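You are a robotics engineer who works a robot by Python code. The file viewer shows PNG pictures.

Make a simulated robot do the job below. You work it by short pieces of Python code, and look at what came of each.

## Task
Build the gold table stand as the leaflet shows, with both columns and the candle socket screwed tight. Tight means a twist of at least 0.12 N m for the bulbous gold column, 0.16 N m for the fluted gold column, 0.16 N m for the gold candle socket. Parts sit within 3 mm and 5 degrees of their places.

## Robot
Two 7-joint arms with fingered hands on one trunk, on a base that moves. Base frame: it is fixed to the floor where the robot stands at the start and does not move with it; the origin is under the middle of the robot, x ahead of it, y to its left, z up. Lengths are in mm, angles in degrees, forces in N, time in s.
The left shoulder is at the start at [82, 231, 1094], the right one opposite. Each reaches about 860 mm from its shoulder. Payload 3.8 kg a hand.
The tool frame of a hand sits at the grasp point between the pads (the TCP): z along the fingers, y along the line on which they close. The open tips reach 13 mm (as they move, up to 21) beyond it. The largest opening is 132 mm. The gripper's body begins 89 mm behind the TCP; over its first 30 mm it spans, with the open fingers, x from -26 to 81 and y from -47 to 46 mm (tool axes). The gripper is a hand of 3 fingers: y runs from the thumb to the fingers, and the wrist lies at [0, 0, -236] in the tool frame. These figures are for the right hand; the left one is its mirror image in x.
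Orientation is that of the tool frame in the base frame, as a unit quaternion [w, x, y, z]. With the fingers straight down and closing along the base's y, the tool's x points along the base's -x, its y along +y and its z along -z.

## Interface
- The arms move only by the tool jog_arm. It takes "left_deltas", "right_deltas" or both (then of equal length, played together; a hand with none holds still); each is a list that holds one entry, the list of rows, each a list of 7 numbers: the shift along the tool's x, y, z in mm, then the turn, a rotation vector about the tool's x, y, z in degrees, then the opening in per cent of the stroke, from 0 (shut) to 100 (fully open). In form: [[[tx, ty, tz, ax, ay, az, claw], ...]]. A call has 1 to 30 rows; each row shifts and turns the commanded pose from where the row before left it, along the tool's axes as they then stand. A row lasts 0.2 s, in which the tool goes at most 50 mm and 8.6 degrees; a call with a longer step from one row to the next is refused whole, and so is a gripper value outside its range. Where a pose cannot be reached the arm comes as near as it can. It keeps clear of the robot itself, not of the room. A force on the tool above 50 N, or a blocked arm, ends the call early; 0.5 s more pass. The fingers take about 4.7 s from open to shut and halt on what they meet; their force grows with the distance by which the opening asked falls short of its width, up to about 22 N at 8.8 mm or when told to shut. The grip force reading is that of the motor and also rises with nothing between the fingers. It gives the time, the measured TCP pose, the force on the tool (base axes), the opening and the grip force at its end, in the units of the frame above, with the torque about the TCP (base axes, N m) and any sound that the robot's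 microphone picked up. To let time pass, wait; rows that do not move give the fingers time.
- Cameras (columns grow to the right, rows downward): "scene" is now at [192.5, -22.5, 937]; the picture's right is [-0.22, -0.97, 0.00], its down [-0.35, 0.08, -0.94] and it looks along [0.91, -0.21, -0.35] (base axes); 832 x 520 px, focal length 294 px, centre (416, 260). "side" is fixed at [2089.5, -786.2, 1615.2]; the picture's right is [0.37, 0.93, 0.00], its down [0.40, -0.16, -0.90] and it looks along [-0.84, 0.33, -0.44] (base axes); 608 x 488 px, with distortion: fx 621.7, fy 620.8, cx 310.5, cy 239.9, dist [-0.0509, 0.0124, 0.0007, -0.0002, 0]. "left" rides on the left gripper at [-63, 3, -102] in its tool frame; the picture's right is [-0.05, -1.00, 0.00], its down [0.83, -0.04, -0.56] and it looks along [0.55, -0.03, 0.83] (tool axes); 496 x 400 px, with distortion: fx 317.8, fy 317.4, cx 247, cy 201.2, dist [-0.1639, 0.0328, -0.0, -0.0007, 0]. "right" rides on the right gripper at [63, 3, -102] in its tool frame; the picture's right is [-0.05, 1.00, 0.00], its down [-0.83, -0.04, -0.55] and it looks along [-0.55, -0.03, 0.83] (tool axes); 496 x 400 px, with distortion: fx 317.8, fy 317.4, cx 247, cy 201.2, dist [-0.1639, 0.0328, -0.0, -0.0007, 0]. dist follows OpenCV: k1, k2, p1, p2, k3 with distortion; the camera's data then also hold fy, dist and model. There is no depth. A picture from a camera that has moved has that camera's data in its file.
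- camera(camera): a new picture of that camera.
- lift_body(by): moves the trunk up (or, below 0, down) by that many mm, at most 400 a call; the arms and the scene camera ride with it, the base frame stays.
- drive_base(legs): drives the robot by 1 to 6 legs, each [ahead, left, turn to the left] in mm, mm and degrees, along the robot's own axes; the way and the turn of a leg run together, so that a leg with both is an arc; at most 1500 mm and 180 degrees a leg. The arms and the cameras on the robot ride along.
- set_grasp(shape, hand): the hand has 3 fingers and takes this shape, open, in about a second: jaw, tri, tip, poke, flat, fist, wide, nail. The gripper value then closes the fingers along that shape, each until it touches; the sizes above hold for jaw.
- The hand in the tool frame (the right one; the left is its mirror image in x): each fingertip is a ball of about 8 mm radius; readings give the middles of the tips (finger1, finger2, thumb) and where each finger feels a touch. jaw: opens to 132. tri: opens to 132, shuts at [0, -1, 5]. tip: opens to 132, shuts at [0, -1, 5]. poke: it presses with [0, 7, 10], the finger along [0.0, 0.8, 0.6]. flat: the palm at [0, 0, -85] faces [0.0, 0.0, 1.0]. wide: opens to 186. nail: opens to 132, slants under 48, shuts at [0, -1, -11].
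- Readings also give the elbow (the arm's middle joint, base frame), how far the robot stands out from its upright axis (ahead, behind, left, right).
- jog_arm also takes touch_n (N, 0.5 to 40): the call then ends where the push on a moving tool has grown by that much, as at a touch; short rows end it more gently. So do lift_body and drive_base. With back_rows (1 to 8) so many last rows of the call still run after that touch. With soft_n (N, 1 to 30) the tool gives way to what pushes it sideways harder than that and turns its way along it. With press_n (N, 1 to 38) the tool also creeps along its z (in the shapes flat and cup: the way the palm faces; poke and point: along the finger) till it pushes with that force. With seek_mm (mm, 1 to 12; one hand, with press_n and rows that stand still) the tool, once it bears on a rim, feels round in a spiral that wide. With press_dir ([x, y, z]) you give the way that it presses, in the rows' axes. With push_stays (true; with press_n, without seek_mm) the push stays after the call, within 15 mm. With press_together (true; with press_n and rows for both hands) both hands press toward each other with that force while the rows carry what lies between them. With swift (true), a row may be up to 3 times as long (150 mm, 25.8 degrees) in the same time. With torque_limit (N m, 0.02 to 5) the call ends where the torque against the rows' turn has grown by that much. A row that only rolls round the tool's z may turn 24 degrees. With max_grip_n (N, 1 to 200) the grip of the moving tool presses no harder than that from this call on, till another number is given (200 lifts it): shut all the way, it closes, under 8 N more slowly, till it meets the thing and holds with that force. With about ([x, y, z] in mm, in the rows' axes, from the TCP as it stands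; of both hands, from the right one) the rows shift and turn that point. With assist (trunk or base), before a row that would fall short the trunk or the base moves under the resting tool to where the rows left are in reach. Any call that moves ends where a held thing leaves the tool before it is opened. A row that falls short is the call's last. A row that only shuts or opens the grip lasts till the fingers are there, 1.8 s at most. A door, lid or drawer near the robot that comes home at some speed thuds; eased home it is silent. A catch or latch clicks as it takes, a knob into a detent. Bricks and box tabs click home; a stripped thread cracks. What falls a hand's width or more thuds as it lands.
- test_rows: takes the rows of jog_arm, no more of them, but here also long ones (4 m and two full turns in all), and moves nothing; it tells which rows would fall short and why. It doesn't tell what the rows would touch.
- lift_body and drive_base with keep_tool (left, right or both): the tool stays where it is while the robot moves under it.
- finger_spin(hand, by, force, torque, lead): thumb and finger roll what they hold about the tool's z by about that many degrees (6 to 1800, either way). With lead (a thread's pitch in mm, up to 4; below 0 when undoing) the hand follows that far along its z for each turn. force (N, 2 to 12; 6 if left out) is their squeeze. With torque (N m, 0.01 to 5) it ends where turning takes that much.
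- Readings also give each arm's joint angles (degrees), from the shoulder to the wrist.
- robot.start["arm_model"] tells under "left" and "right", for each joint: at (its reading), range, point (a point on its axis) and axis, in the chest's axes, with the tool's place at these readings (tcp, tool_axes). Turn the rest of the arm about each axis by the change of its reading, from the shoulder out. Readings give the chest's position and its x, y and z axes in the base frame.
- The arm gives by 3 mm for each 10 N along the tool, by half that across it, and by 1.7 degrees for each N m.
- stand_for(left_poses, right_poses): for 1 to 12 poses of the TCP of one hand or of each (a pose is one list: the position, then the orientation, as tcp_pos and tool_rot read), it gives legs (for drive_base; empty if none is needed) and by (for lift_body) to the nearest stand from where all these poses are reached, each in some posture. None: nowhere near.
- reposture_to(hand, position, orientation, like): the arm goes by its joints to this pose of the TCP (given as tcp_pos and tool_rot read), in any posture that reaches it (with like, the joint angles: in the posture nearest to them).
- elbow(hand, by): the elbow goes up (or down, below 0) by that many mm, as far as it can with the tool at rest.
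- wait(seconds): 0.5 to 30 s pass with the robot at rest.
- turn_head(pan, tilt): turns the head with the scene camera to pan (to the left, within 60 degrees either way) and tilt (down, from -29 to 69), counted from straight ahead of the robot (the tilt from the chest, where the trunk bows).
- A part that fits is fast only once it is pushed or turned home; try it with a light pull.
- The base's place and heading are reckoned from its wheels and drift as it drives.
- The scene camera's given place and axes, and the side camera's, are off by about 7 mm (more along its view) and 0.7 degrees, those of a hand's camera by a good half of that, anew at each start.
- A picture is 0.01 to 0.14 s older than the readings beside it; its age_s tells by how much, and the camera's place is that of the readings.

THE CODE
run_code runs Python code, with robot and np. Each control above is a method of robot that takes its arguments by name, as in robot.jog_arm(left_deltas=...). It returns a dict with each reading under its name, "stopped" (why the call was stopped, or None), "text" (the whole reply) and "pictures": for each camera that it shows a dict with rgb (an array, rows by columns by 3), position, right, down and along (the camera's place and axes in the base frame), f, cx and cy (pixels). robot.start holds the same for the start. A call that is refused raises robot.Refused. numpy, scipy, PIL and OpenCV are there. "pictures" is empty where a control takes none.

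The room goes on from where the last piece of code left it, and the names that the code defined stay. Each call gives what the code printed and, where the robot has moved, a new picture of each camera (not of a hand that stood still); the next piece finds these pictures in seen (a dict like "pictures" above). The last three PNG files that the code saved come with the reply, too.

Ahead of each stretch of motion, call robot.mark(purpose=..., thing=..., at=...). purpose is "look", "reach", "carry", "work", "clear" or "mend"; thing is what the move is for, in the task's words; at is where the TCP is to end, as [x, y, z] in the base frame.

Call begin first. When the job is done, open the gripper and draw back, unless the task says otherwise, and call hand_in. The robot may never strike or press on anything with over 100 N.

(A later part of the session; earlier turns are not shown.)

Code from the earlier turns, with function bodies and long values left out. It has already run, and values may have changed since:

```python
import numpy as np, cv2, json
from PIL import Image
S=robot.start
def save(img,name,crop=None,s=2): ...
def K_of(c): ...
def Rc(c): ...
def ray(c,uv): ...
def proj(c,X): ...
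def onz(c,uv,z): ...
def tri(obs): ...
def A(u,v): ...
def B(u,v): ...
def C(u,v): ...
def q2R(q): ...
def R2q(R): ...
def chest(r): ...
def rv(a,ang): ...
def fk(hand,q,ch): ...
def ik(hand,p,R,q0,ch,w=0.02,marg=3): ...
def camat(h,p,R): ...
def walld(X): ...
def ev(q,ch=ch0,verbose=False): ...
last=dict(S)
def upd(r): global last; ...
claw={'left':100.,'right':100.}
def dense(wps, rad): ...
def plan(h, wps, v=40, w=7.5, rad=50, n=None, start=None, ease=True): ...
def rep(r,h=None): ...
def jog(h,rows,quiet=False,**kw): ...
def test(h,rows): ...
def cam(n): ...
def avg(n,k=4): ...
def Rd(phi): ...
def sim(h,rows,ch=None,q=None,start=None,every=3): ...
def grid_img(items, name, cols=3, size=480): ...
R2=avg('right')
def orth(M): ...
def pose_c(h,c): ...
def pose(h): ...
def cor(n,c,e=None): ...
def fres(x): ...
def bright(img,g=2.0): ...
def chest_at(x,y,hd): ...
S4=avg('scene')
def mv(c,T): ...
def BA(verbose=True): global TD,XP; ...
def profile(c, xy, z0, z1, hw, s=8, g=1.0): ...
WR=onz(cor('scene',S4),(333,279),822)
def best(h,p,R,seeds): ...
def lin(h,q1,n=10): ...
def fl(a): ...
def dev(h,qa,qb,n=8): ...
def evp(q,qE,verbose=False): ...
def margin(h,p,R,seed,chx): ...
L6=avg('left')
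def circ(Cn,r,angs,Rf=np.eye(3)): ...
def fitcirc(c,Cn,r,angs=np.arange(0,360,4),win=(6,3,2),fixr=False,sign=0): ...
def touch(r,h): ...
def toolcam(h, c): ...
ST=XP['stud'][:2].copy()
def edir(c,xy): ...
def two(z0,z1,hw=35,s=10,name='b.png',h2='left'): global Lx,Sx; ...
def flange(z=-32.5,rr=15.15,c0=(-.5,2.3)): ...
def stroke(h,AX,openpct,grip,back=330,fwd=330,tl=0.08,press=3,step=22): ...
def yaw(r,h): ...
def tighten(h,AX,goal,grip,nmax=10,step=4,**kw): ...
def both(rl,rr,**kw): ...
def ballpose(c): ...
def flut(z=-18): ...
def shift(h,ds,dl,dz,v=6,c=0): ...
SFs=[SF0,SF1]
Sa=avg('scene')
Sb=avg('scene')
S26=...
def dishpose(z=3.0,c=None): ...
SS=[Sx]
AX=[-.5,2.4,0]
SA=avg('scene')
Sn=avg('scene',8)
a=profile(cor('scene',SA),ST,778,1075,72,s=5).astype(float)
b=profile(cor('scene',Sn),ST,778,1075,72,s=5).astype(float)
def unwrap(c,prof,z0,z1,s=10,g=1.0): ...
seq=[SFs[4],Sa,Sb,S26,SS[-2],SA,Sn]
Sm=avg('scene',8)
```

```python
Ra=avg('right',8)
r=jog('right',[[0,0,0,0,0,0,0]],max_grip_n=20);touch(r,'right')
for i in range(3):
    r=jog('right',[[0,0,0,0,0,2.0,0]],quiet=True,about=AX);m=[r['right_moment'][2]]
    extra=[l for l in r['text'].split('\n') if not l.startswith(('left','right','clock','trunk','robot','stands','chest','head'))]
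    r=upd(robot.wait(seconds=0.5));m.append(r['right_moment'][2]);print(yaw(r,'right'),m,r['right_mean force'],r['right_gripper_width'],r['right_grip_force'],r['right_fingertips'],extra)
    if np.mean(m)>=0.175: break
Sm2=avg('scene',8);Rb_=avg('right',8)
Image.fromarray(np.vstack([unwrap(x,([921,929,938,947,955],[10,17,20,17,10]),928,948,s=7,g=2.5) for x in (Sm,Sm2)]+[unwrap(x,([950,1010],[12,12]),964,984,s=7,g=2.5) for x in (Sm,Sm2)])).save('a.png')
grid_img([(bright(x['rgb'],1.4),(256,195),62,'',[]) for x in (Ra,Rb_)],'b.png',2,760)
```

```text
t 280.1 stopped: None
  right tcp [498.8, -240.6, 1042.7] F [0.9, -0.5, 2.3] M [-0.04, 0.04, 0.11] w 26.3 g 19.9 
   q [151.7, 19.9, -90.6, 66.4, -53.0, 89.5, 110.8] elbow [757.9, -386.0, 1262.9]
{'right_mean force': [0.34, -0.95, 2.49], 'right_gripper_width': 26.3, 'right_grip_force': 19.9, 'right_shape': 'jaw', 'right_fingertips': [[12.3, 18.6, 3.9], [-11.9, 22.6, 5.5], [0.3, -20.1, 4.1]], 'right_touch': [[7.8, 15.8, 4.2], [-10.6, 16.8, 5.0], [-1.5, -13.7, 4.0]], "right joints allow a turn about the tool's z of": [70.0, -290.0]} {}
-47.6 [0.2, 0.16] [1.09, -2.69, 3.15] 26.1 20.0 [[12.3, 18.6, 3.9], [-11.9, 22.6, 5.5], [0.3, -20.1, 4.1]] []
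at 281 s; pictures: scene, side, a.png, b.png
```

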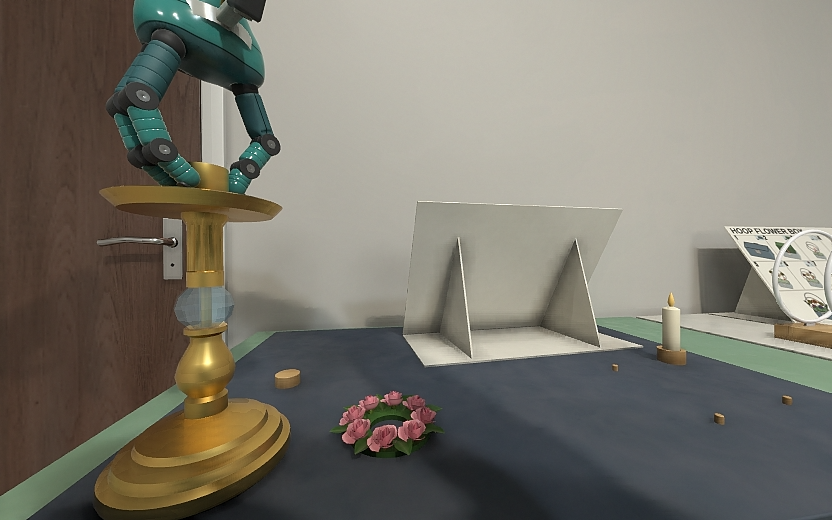

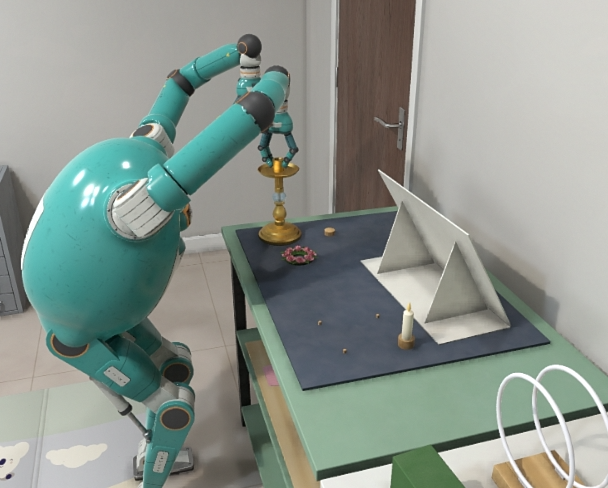

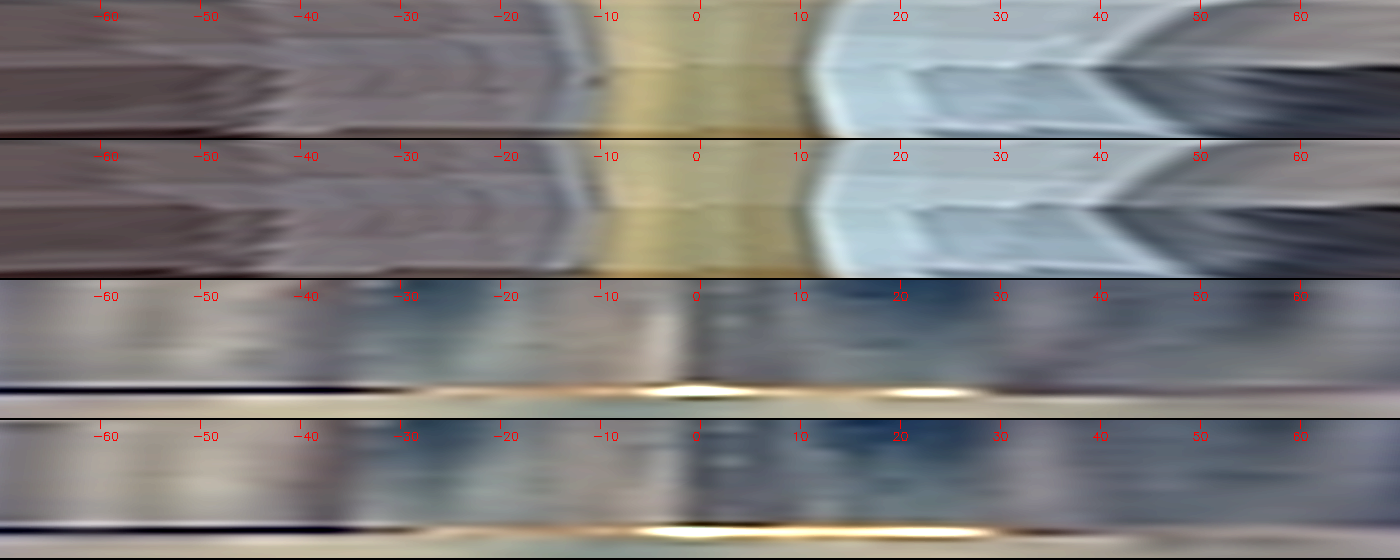

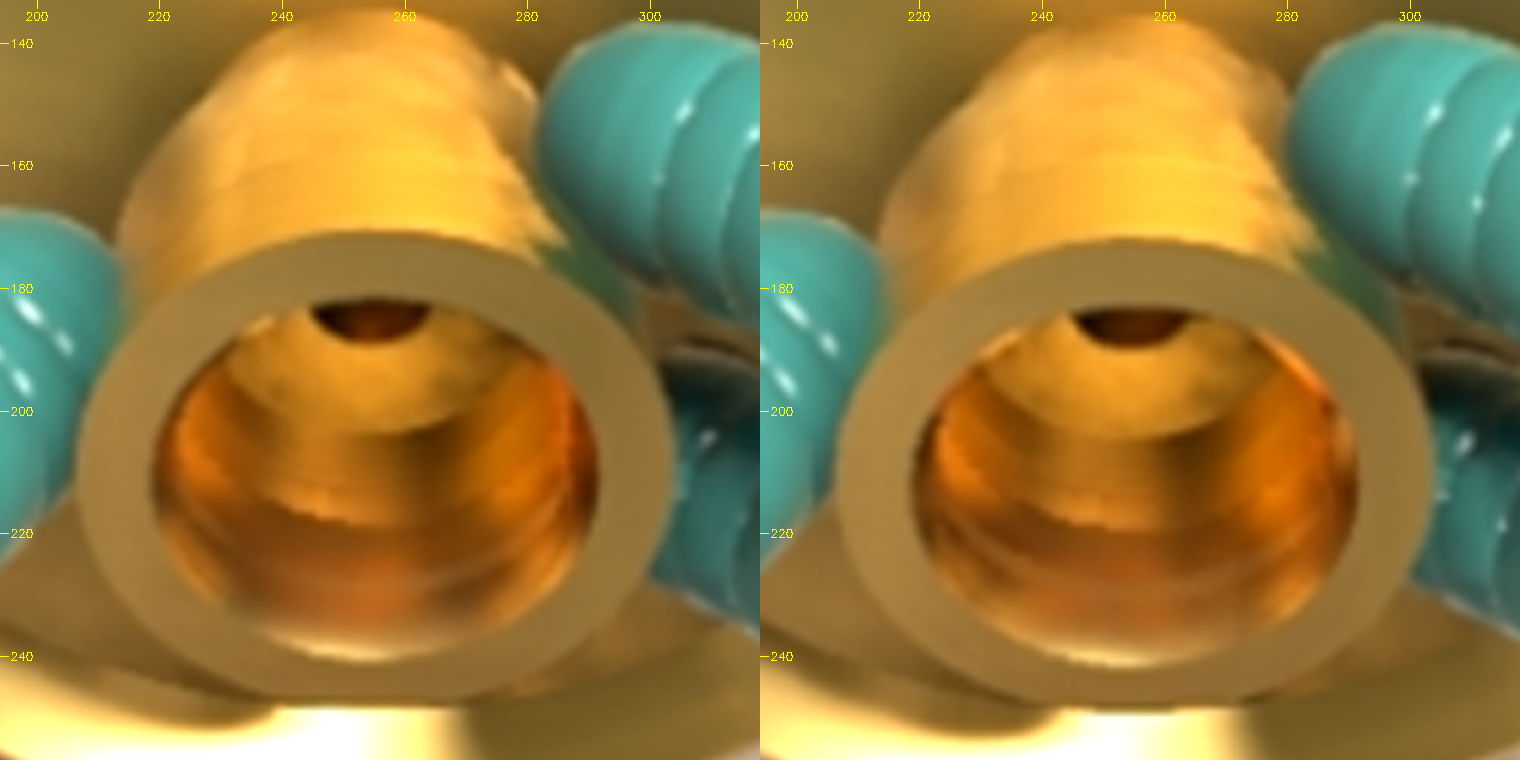

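```python
r=jog('right',[[0,0,0,0,0,2.0,0]],quiet=True,about=AX);m=[r['right_moment'][2]]
extra=[l for l in r['text'].split('\n') if not l.startswith(('left','right','clock','trunk','robot','stands','chest','head'))]
for i in range(2):
    r=upd(robot.wait(seconds=0.5));m.append(r['right_moment'][2])
print(yaw(r,'right'),m,r['right_mean force'],r['right_gripper_width'],extra)
Sw=avg('scene',8);Rw=avg('right')
Image.fromarray(np.vstack([profile(cor('scene',x),WR,785,855,62,s=10,g=1.4) for x in (S4,Sw)])).save('a.png')
def topview(c,xy,z,hw=65,s=6,g=1.):
    a,b=np.meshgrid(np.arange(-hw,hw,1/s),np.arange(hw,-hw,-1/s));X=np.c_[xy[0]+a.ravel(),xy[1]+b.ravel(),np.full(a.size,z)]
    uv=proj(c,X).reshape(*a.shape,2).astype(np.float32);t=bright(cv2.remap(c['rgb'],uv[...,0],uv[...,1],cv2.INTER_CUBIC),g)
    for rr in (20,30,40,50): cv2.circle(t,(hw*s,hw*s),rr*s,(255,255,0),1)
    cv2.drawMarker(t,(hw*s,hw*s),(255,255,0),cv2.MARKER_CROSS,9,1);return t
Image.fromarray(np.hstack([topview(mv(cor('right',R2),TD),WR,822,g=1.4),topview(cor('left',L6),WR,822,g=1.4)])).save('b.png')
```

```text
-49.4 [0.26, 0.21, 0.25] [1.43, -2.74, 2.85] 26.1 []
at 283 s; pictures: scene, side, a.png, b.png
```

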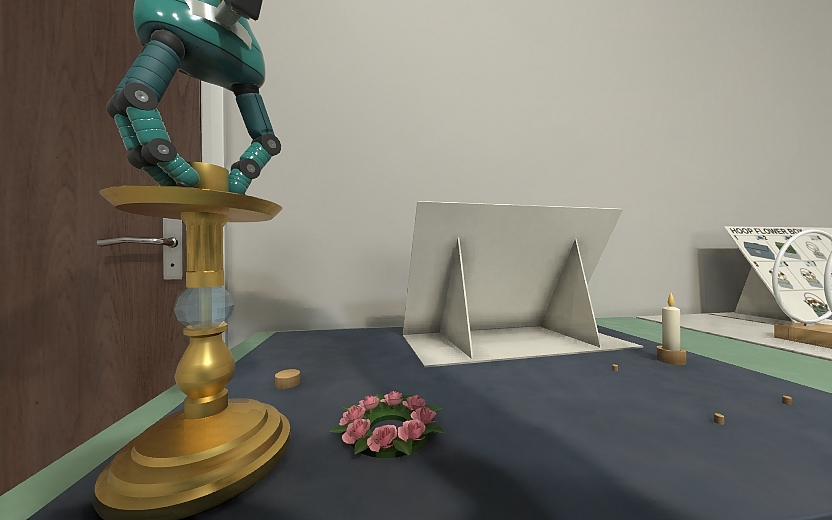

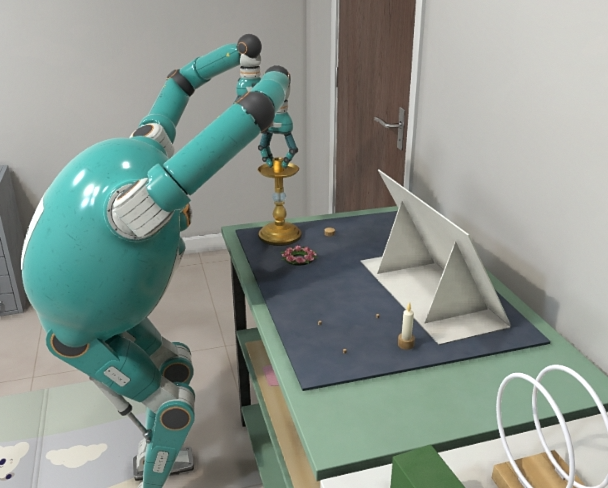

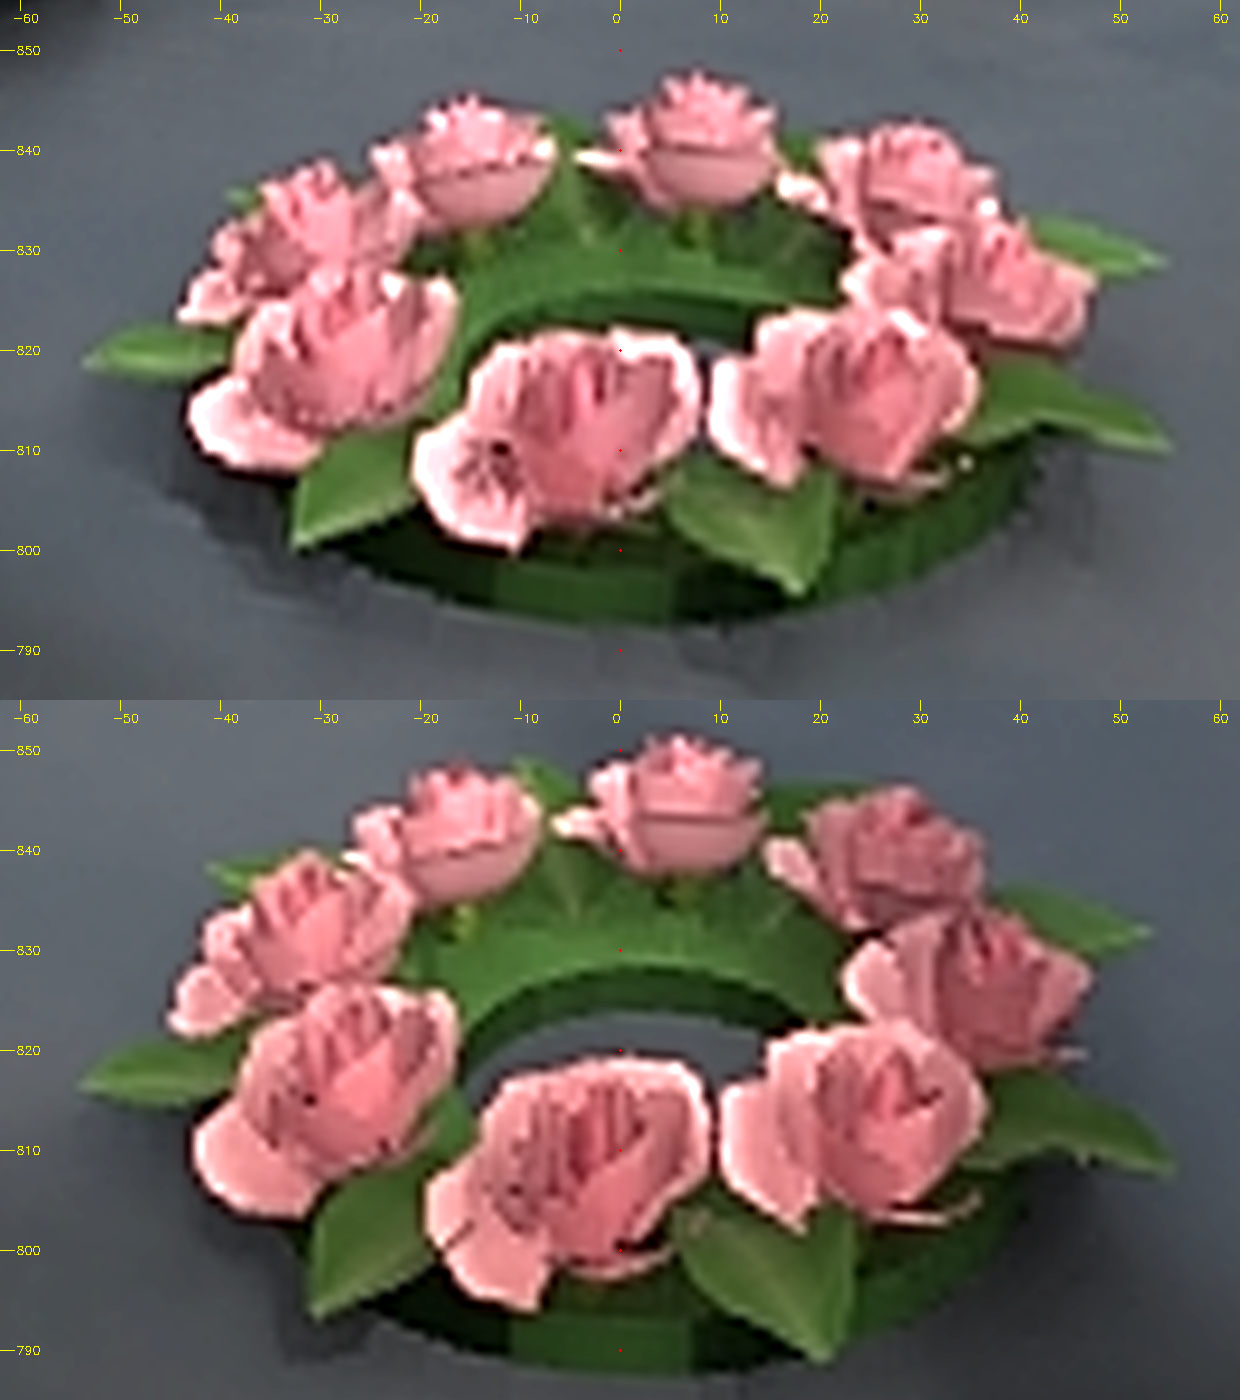

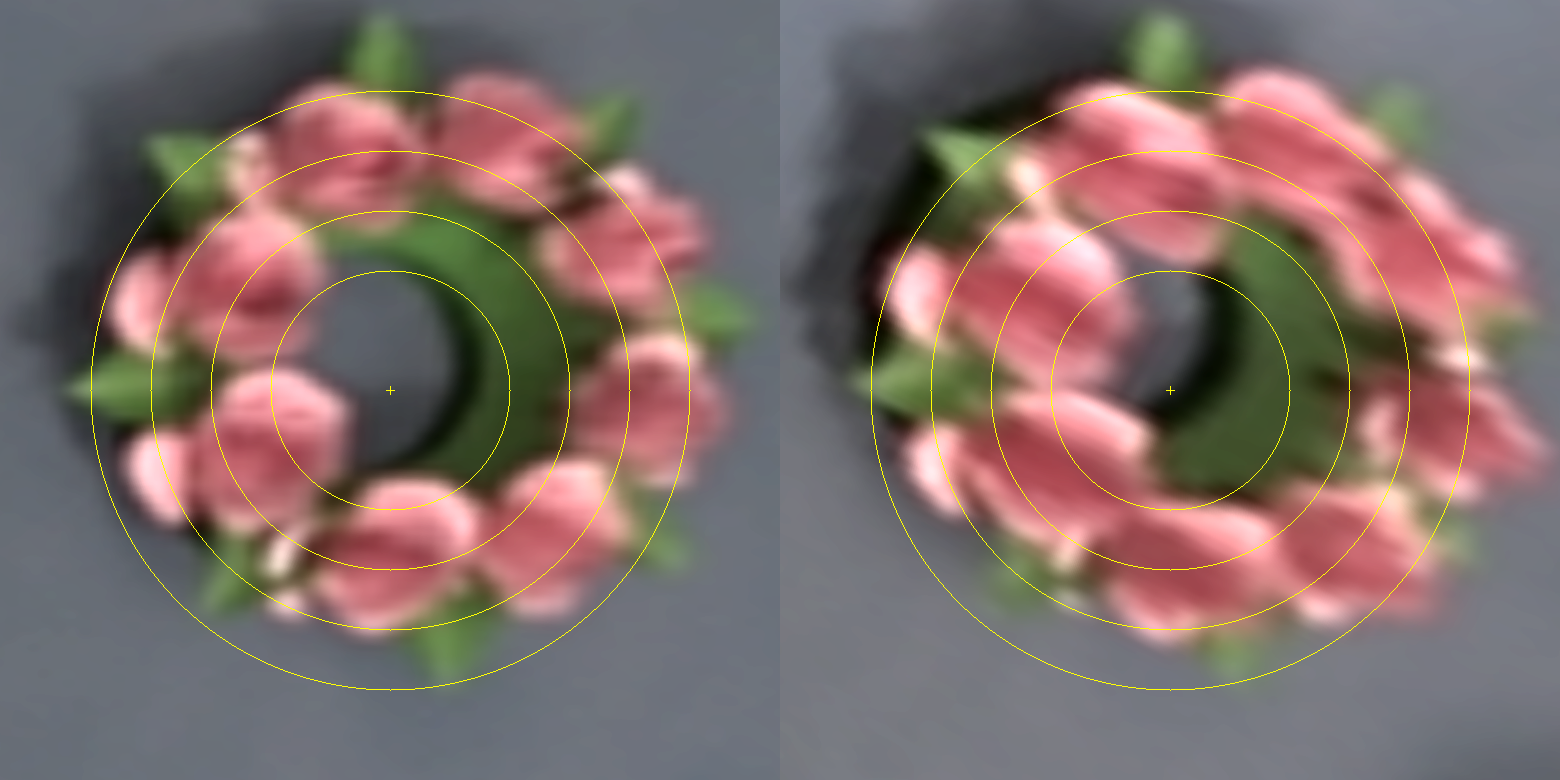

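```python
p,R=pose('right')
robot.mark(purpose="clear",thing="gold candle socket",at=fl([p[0],p[1],1095]))
r=jog('right',[[0,0,0,0,0,0,38]],quiet=True,max_grip_n=3);print(r['right_gripper_width'],r.get('right_touch'))
p,R=pose('right');WR=np.array([651.8,-240.8,822]);Rw_=Rd(-62.5)
rows=plan('right',[((p[0],p[1],1105),R,48),((WR[0]+12,WR[1],1090),Rw_,68),((WR[0],WR[1],885),Rw_,88)],v=34,rad=35)
t=robot.test_rows(right_deltas=[rows])['text'];print(len(rows),t)
if t.startswith('every row') and not r.get('right_touch'):
    robot.mark(purpose="reach",thing="flower wreath",at=fl([WR[0],WR[1],827]))
    r=jog('right',rows);touch(r,'right')
    R40=avg('right');S40=avg('scene');L40=avg('left');p,R=pose_c('right',R40);print(p)
    Image.fromarray(np.hstack([topview(cor('right',R40),WR,z,g=1.4) for z in (815,824)])).save('a.png')
    Image.fromarray(profile(cor('scene',S40),ST,795,1075,72,s=4,g=1.2)).save('b.png')
```

```text
49.8 None
13 every row is in reach
right fingertips at the last pose, as now bent (base frame): [[627.0, -267.0, 879.0], [617.0, -246.0, 879.0], [682.0, -226.0, 880.0]]
t 287.9 stopped: None
  right tcp [651.8, -241.6, 884.0] F [0.1, 0.4, -0.5] M [-0.07, -0.03, 0.02] w 115.7 g 0.1 
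   q [138.6, 42.1, -103.0, 100.0, -67.0, 68.9, 130.9] elbow [900.1, -375.6, 1217.0]
{'right_gripper_width': 115.7, 'right_grip_force': 0.1, 'right_shape': 'jaw', 'right_fingertips': [[12.0, 65.8, 4.9], [-12.1, 67.5, 6.4], [-0.4, -68.7, 4.3]], "right joints allow a turn about the tool's z of": [70.0, -300.0]} {}
[ 651.13 -241.44  883.45]
at 288 s; pictures: scene, right, side, a.png, b.png
```

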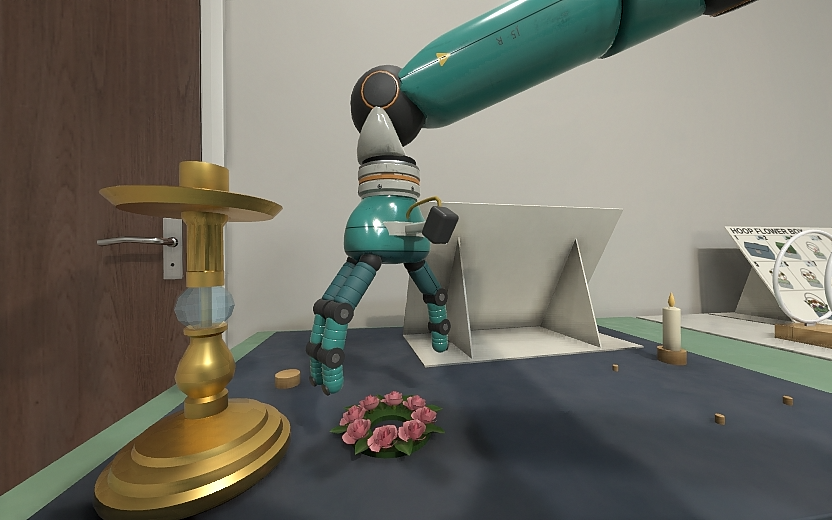

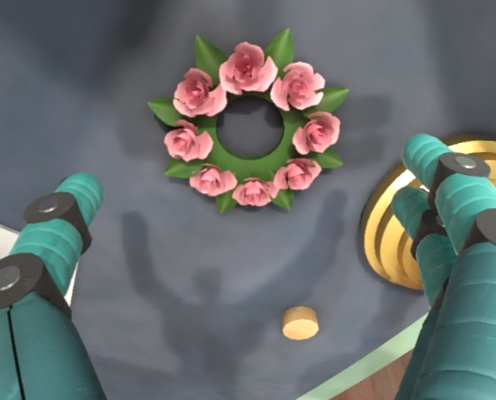

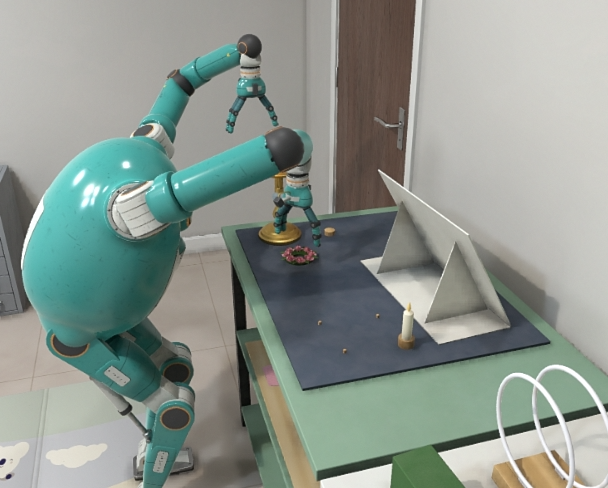

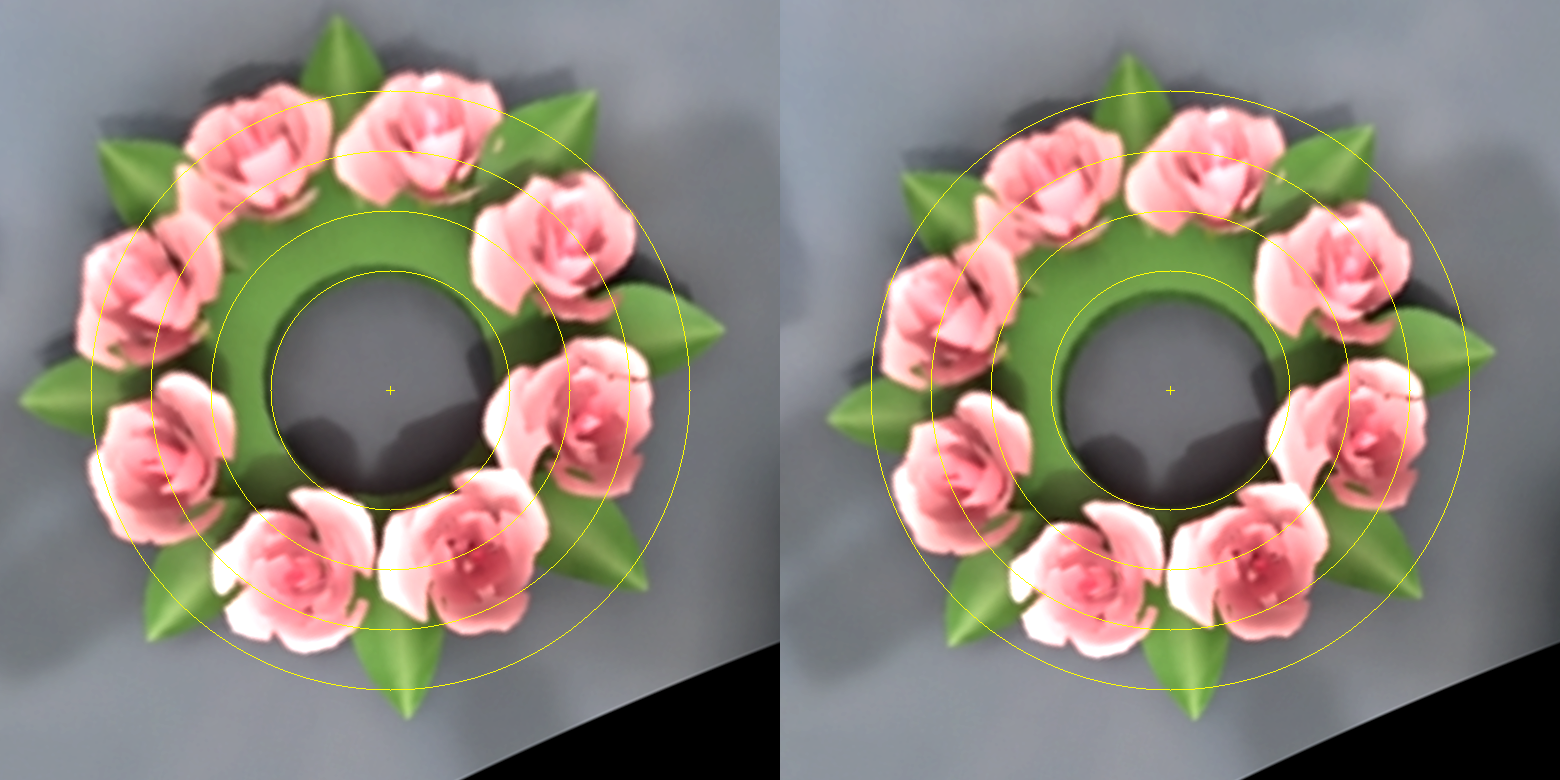

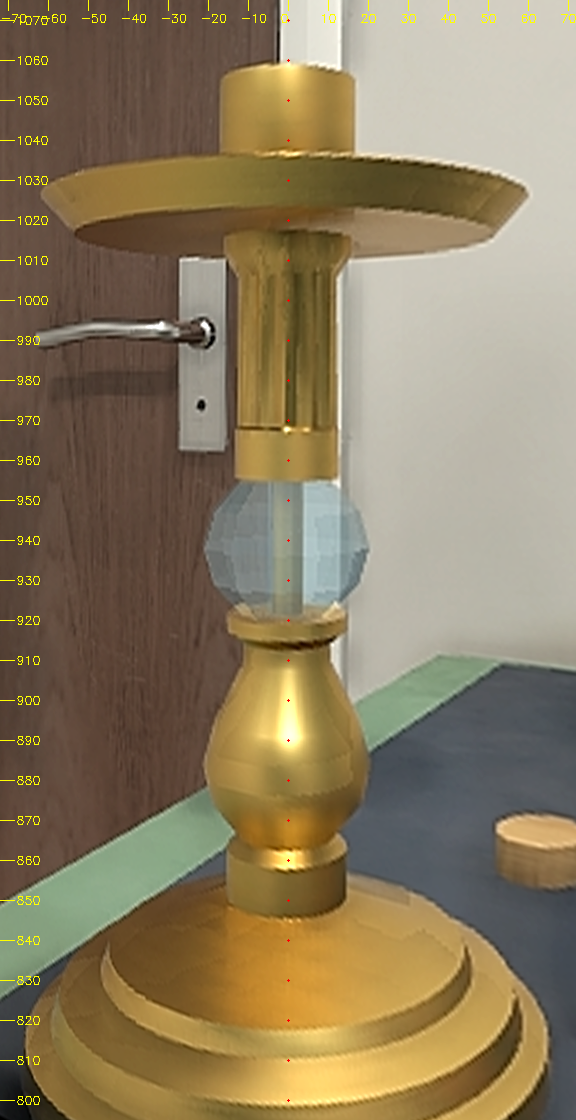

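```python
f=fitcirc(cor('right',R40),[650.3,-240,814.5],20,angs=np.arange(30,215,3),win=(3,2),sign=1);print(f[:3])
WC=np.array([650.3,-240.0]);pg=np.r_[WC,826.5]-R@np.array([0,0,0])
rows=plan('right',[(pg,R,82)],v=12,start=(p,R))
r=jog('right',rows);print(pose('right')[0])
if not r['stopped'] and abs(r['right_wrist_force'][2])<2:
    r=jog('right',[[0,0,0,0,0,0,55]],max_grip_n=3);touch(r,'right')
R41=avg('right');S41=avg('scene');save(R41['rgb'],'a.png',None,2.5)
Image.fromarray(profile(cor('scene',S41),WC,775,875,75,s=8,g=1.4)).save('b.png')
```

```text
(array([ 649.8 , -238.99,  814.5 ]), np.float64(19.427249649322324), 0.15627994623522246)
t 289.6 stopped: None
  right tcp [650.1, -239.6, 826.3] F [-0.1, 0.2, 0.6] M [-0.01, 0.0, -0.02] w 108.0 g 0.0 
   q [133.6, 39.0, -105.8, 99.4, -72.3, 63.9, 133.0] elbow [894.0, -361.5, 1186.5]
[ 650.11 -239.48  827.84]
t 290.7 stopped: None
  right tcp [650.1, -239.6, 826.4] F [0.1, 0.9, 0.6] M [-0.05, -0.02, 0.03] w 95.3 g 3.2 
   q [133.6, 39.1, -105.8, 99.5, -72.4, 63.8, 133.0] elbow [894.0, -361.5, 1186.5]
{'right_mean force': [0.05, 0.11, -0.26], 'right_gripper_width': 95.3, 'right_grip_force': 3.2, 'right_shape': 'jaw', 'right_fingertips': [[11.9, 55.1, 4.9], [-12.0, 54.8, 4.7], [0.1, -58.6, 4.1]], 'right_touch': [[9.0, 48.6, 5.5], [-8.3, 48.4, 5.0], [-1.8, -50.9, 3.3]], "right joints allow a turn about the tool's z of": [70.0, -300.0]} {}
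at 291 s; pictures: scene, right, side, a.png, b.png
```

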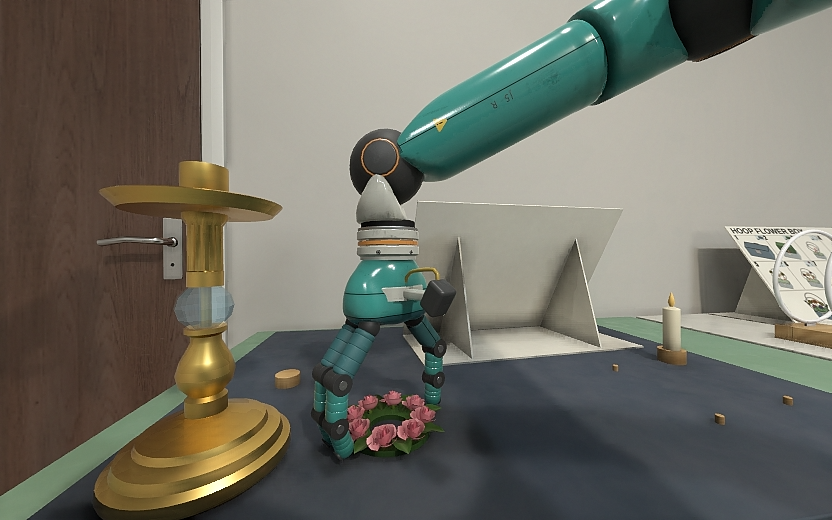

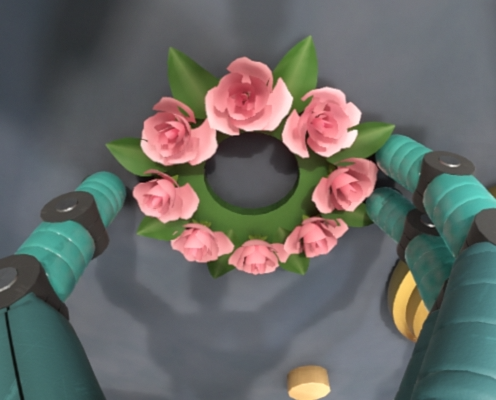

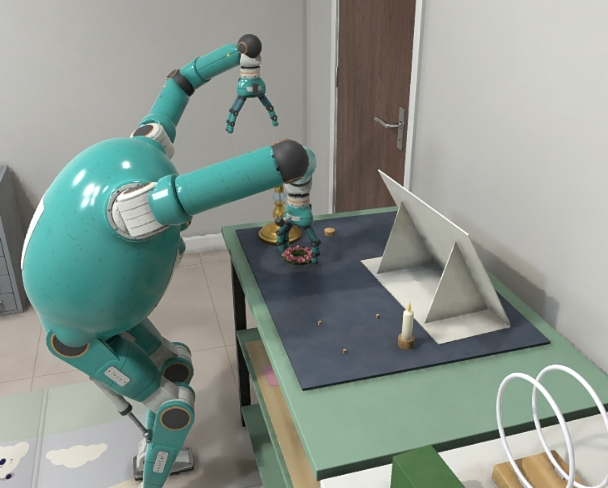

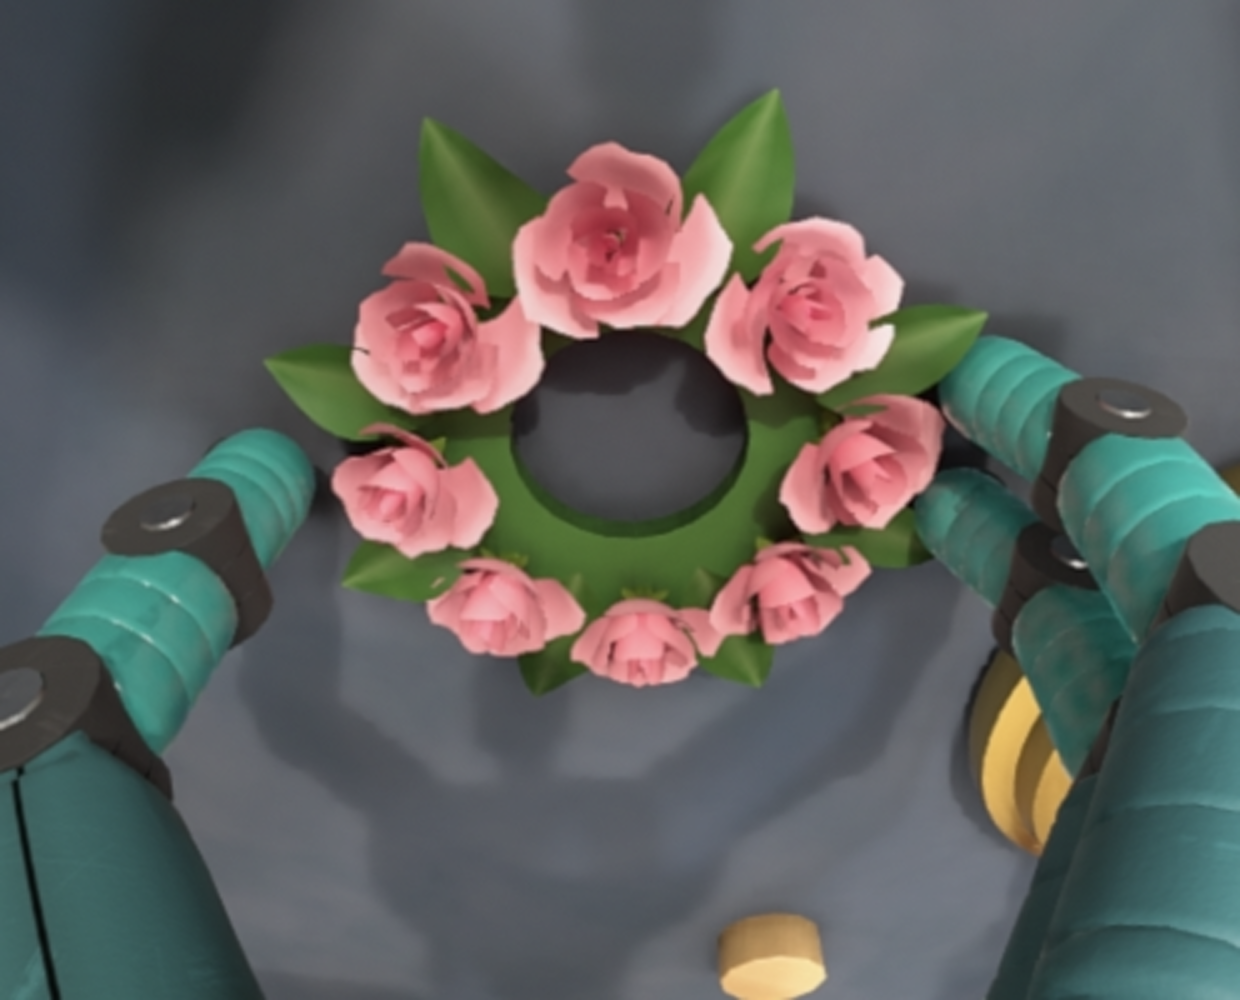

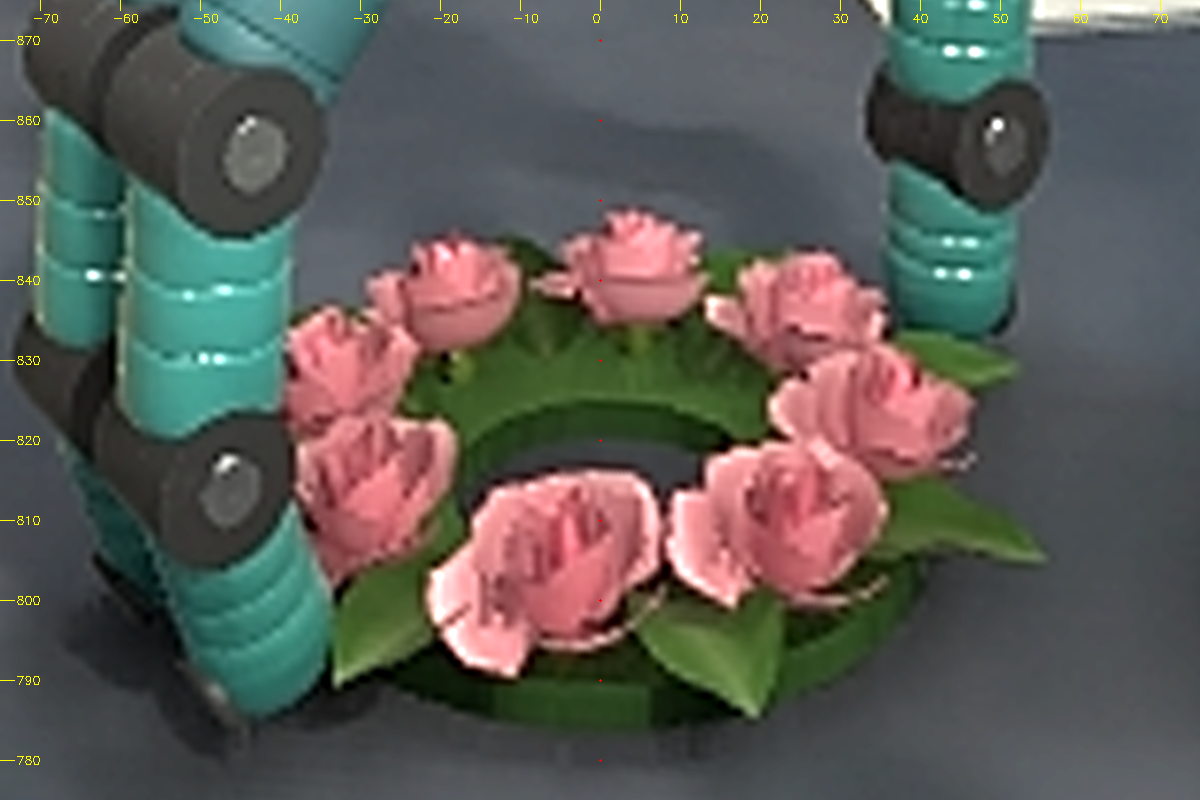

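```python
def wrp(c=None):
    f=fitcirc(toolcam('right',c or avg('right',2)),[0,-.5,18],19.4,angs=np.arange(115,245,3),win=(6,3,2),sign=-1,fixr=True);return f[0].round(2),round(f[2],2)
def rosec(c):
    im=c['rgb'].astype(float);m=(im[...,0]>1.15*im[...,1])&(im[...,2]>.9*im[...,1])&(im[...,0]>70);m[:40]=0;m[290:]=0;m[:,:120]=0;m[:,390:]=0;v,u=np.nonzero(m);return np.array([u.mean(),v.mean(),len(u)**.5]).round(1)
w0=rosec(R41);print(wrp(R41),w0)
robot.mark(purpose="carry",thing="flower wreath",at=fl([*ST,1041]))
r=jog('right',[[0,0,-d,0,0,0,55] for d in (3,7,12,12)]);touch(r,'right');w1=rosec(avg('right',2));print(w1)
if r['right_gripper_width']>91 and np.linalg.norm((w1-w0)[:2])<4 and len(r.get('right_touch',[]))>=3:
    p,R=pose('right');pt=np.r_[ST,1086]-Rw_@np.array([0,-.6,0])
    rows=plan('right',[((p[0]+5,p[1],1110),Rw_,55),((pt[0]+8,pt[1],1100),Rw_,55),(pt,Rw_,55)],v=28,rad=45,start=(p,R))
    t=robot.test_rows(right_deltas=[rows])['text'];print(len(rows),t)
    if t.startswith('every row'):
        r=jog('right',rows);touch(r,'right')
R42=avg('right');print(rosec(R42),pose_c('right',R42));save(R42['rgb'],'a.png',(160,80,350,240),6)
two(1000,1110,hw=68,s=6)
```

```text
(array([-2.03,  1.12, 18.  ]), 0.23) [252.5 162.1 145.9]
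t 291.9 stopped: None
  right tcp [648.9, -241.0, 860.3] F [0.7, 0.4, 0.7] M [-0.01, -0.01, -0.01] w 94.7 g 3.4 
   q [136.3, 40.8, -103.6, 99.8, -69.4, 67.2, 131.9] elbow [897.4, -365.1, 1203.5]
{'right_gripper_width': 94.7, 'right_grip_force': 3.4, 'right_shape': 'jaw', 'right_fingertips': [[11.9, 55.1, 4.7], [-12.0, 54.8, 4.7], [0.1, -58.6, 4.1]], 'right_touch': [[9.4, 50.2, 4.9], [-9.2, 48.5, 4.8], [-2.0, -50.8, 3.4]], "right joints allow a turn about the tool's z of": [70.0, -300.0]} {}
[252.8 162.2 146. ]
16 every row is in reach
right fingertips at the last pose, as now bent (base frame): [[453.0, -278.0, 1081.0], [443.0, -257.0, 1081.0], [548.0, -215.0, 1082.0]]
t 295.6 stopped: None
  right tcp [498.0, -241.0, 1087.5] F [0.0, 0.0, 0.3] M [0.0, -0.03, 0.0] w 94.6 g 2.9 
   q [156.1, 18.7, -91.6, 59.7, -48.9, 94.3, 124.4] elbow [748.2, -401.9, 1284.1]
{'right_gripper_width': 94.6, 'right_grip_force': 2.9, 'right_shape': 'jaw', 'right_fingertips': [[11.9, 55.1, 4.7], [-12.0, 54.8, 4.7], [0.1, -58.6, 4.1]], 'right_touch': [[9.0, 50.2, 5.4], [-9.3, 48.7, 5.5], [-1.5, -51.2, 3.0]], "right joints allow a turn about the tool's z of": [60.0, -300.0]} {}
[254.1 162.6 146.3] (array([ 497.53, -241.87, 1086.64]), array([[ 0.46, -0.89,  0.  ],
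       [-0.89, -0.46,  0.  ],
       [-0.  , -0.  , -1.  ]]))
at 296 s; pictures: scene, right, side, a.png, b.png
```

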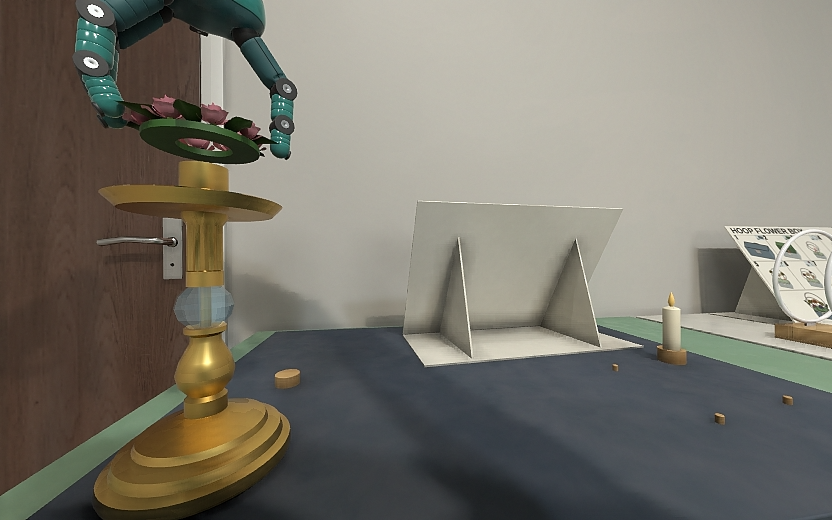

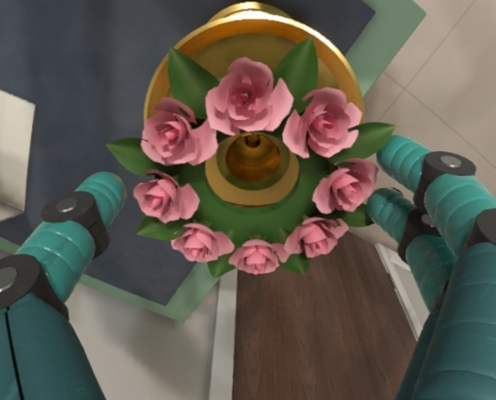

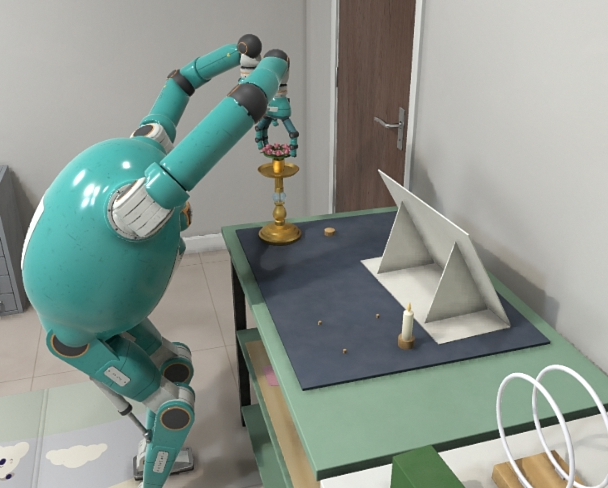

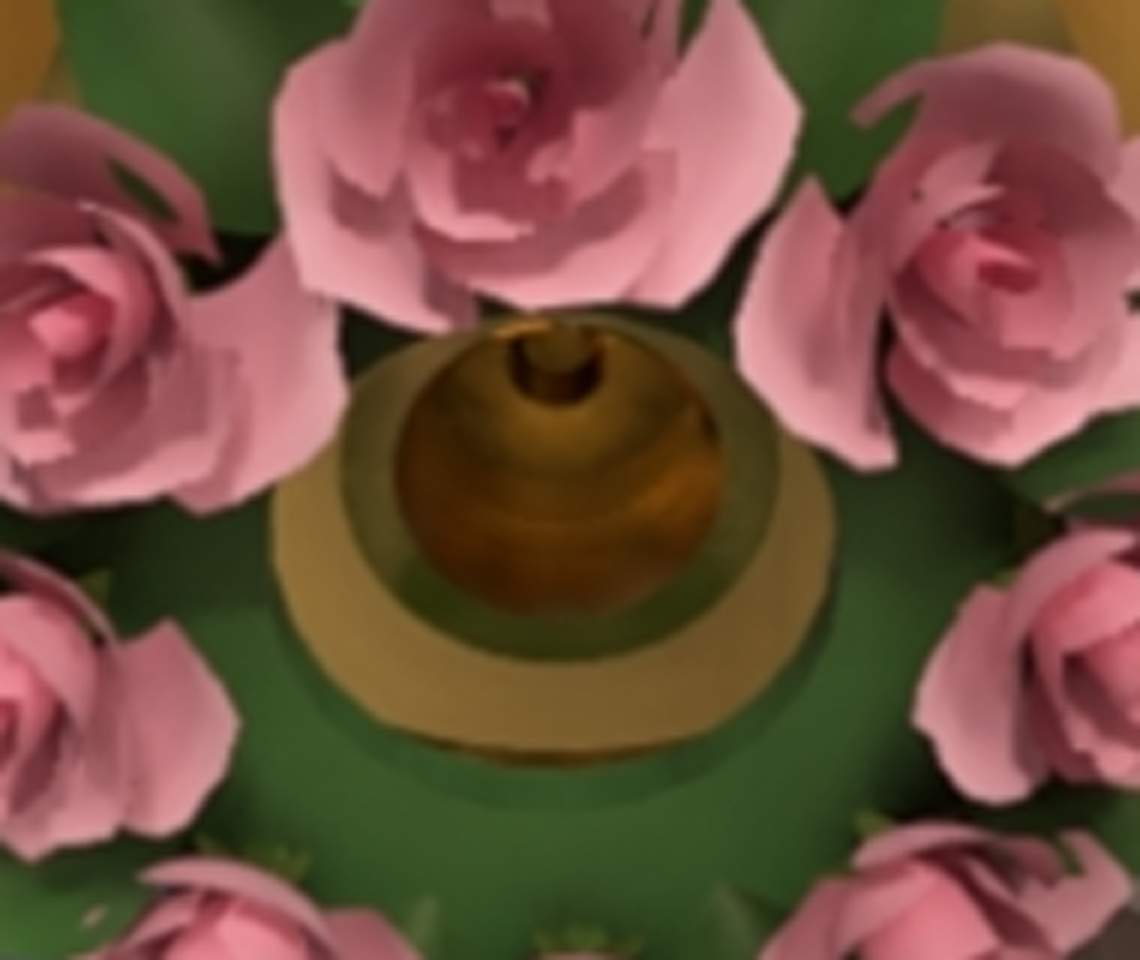

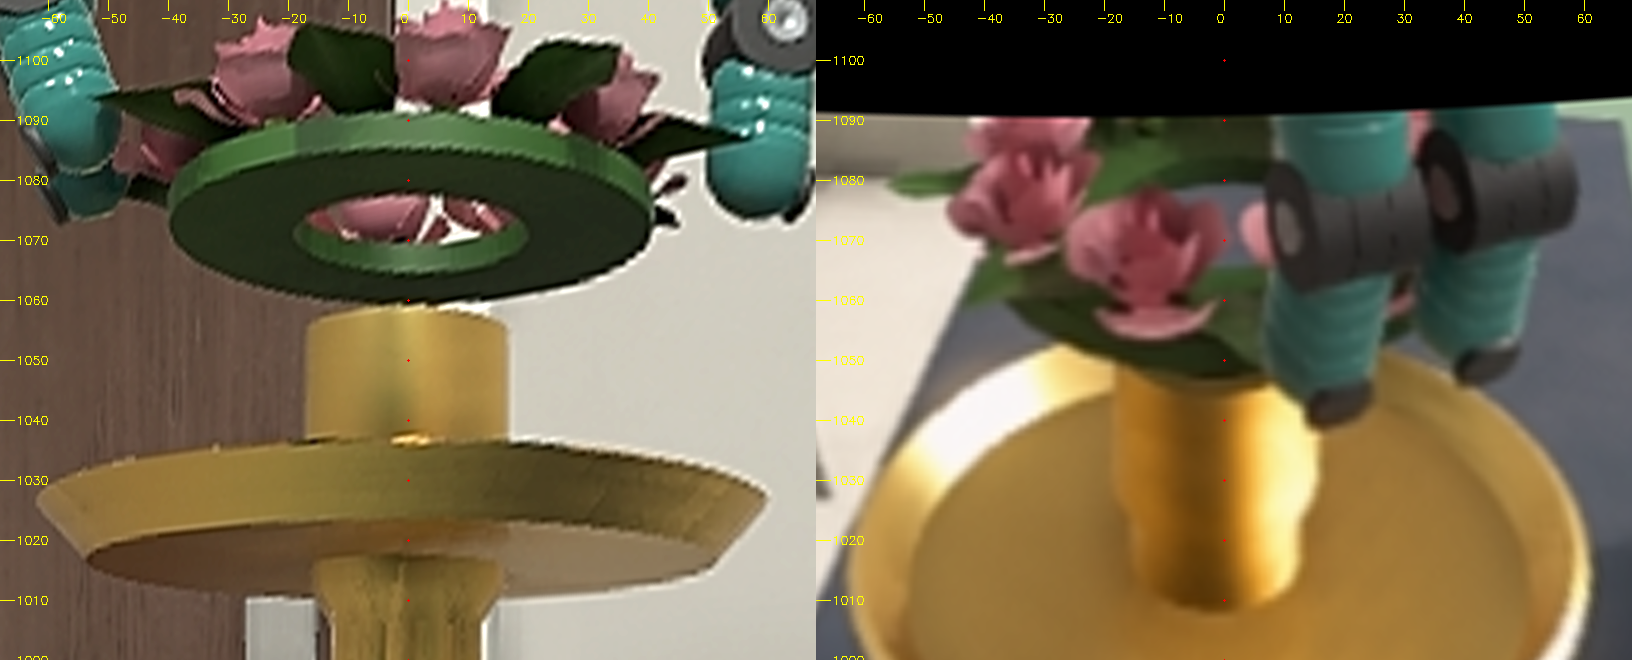

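```python
import inspect
print(pose('right'), claw)
two(1000,1110,hw=70,s=5)
```

```text
(array([ 497.53, -241.87, 1086.64]), array([[ 0.46, -0.89,  0.  ],
       [-0.89, -0.46,  0.  ],
       [-0.  , -0.  , -1.  ]])) {'left': 100.0, 'right': 55.0}
at 296 s; pictures: b.png
```

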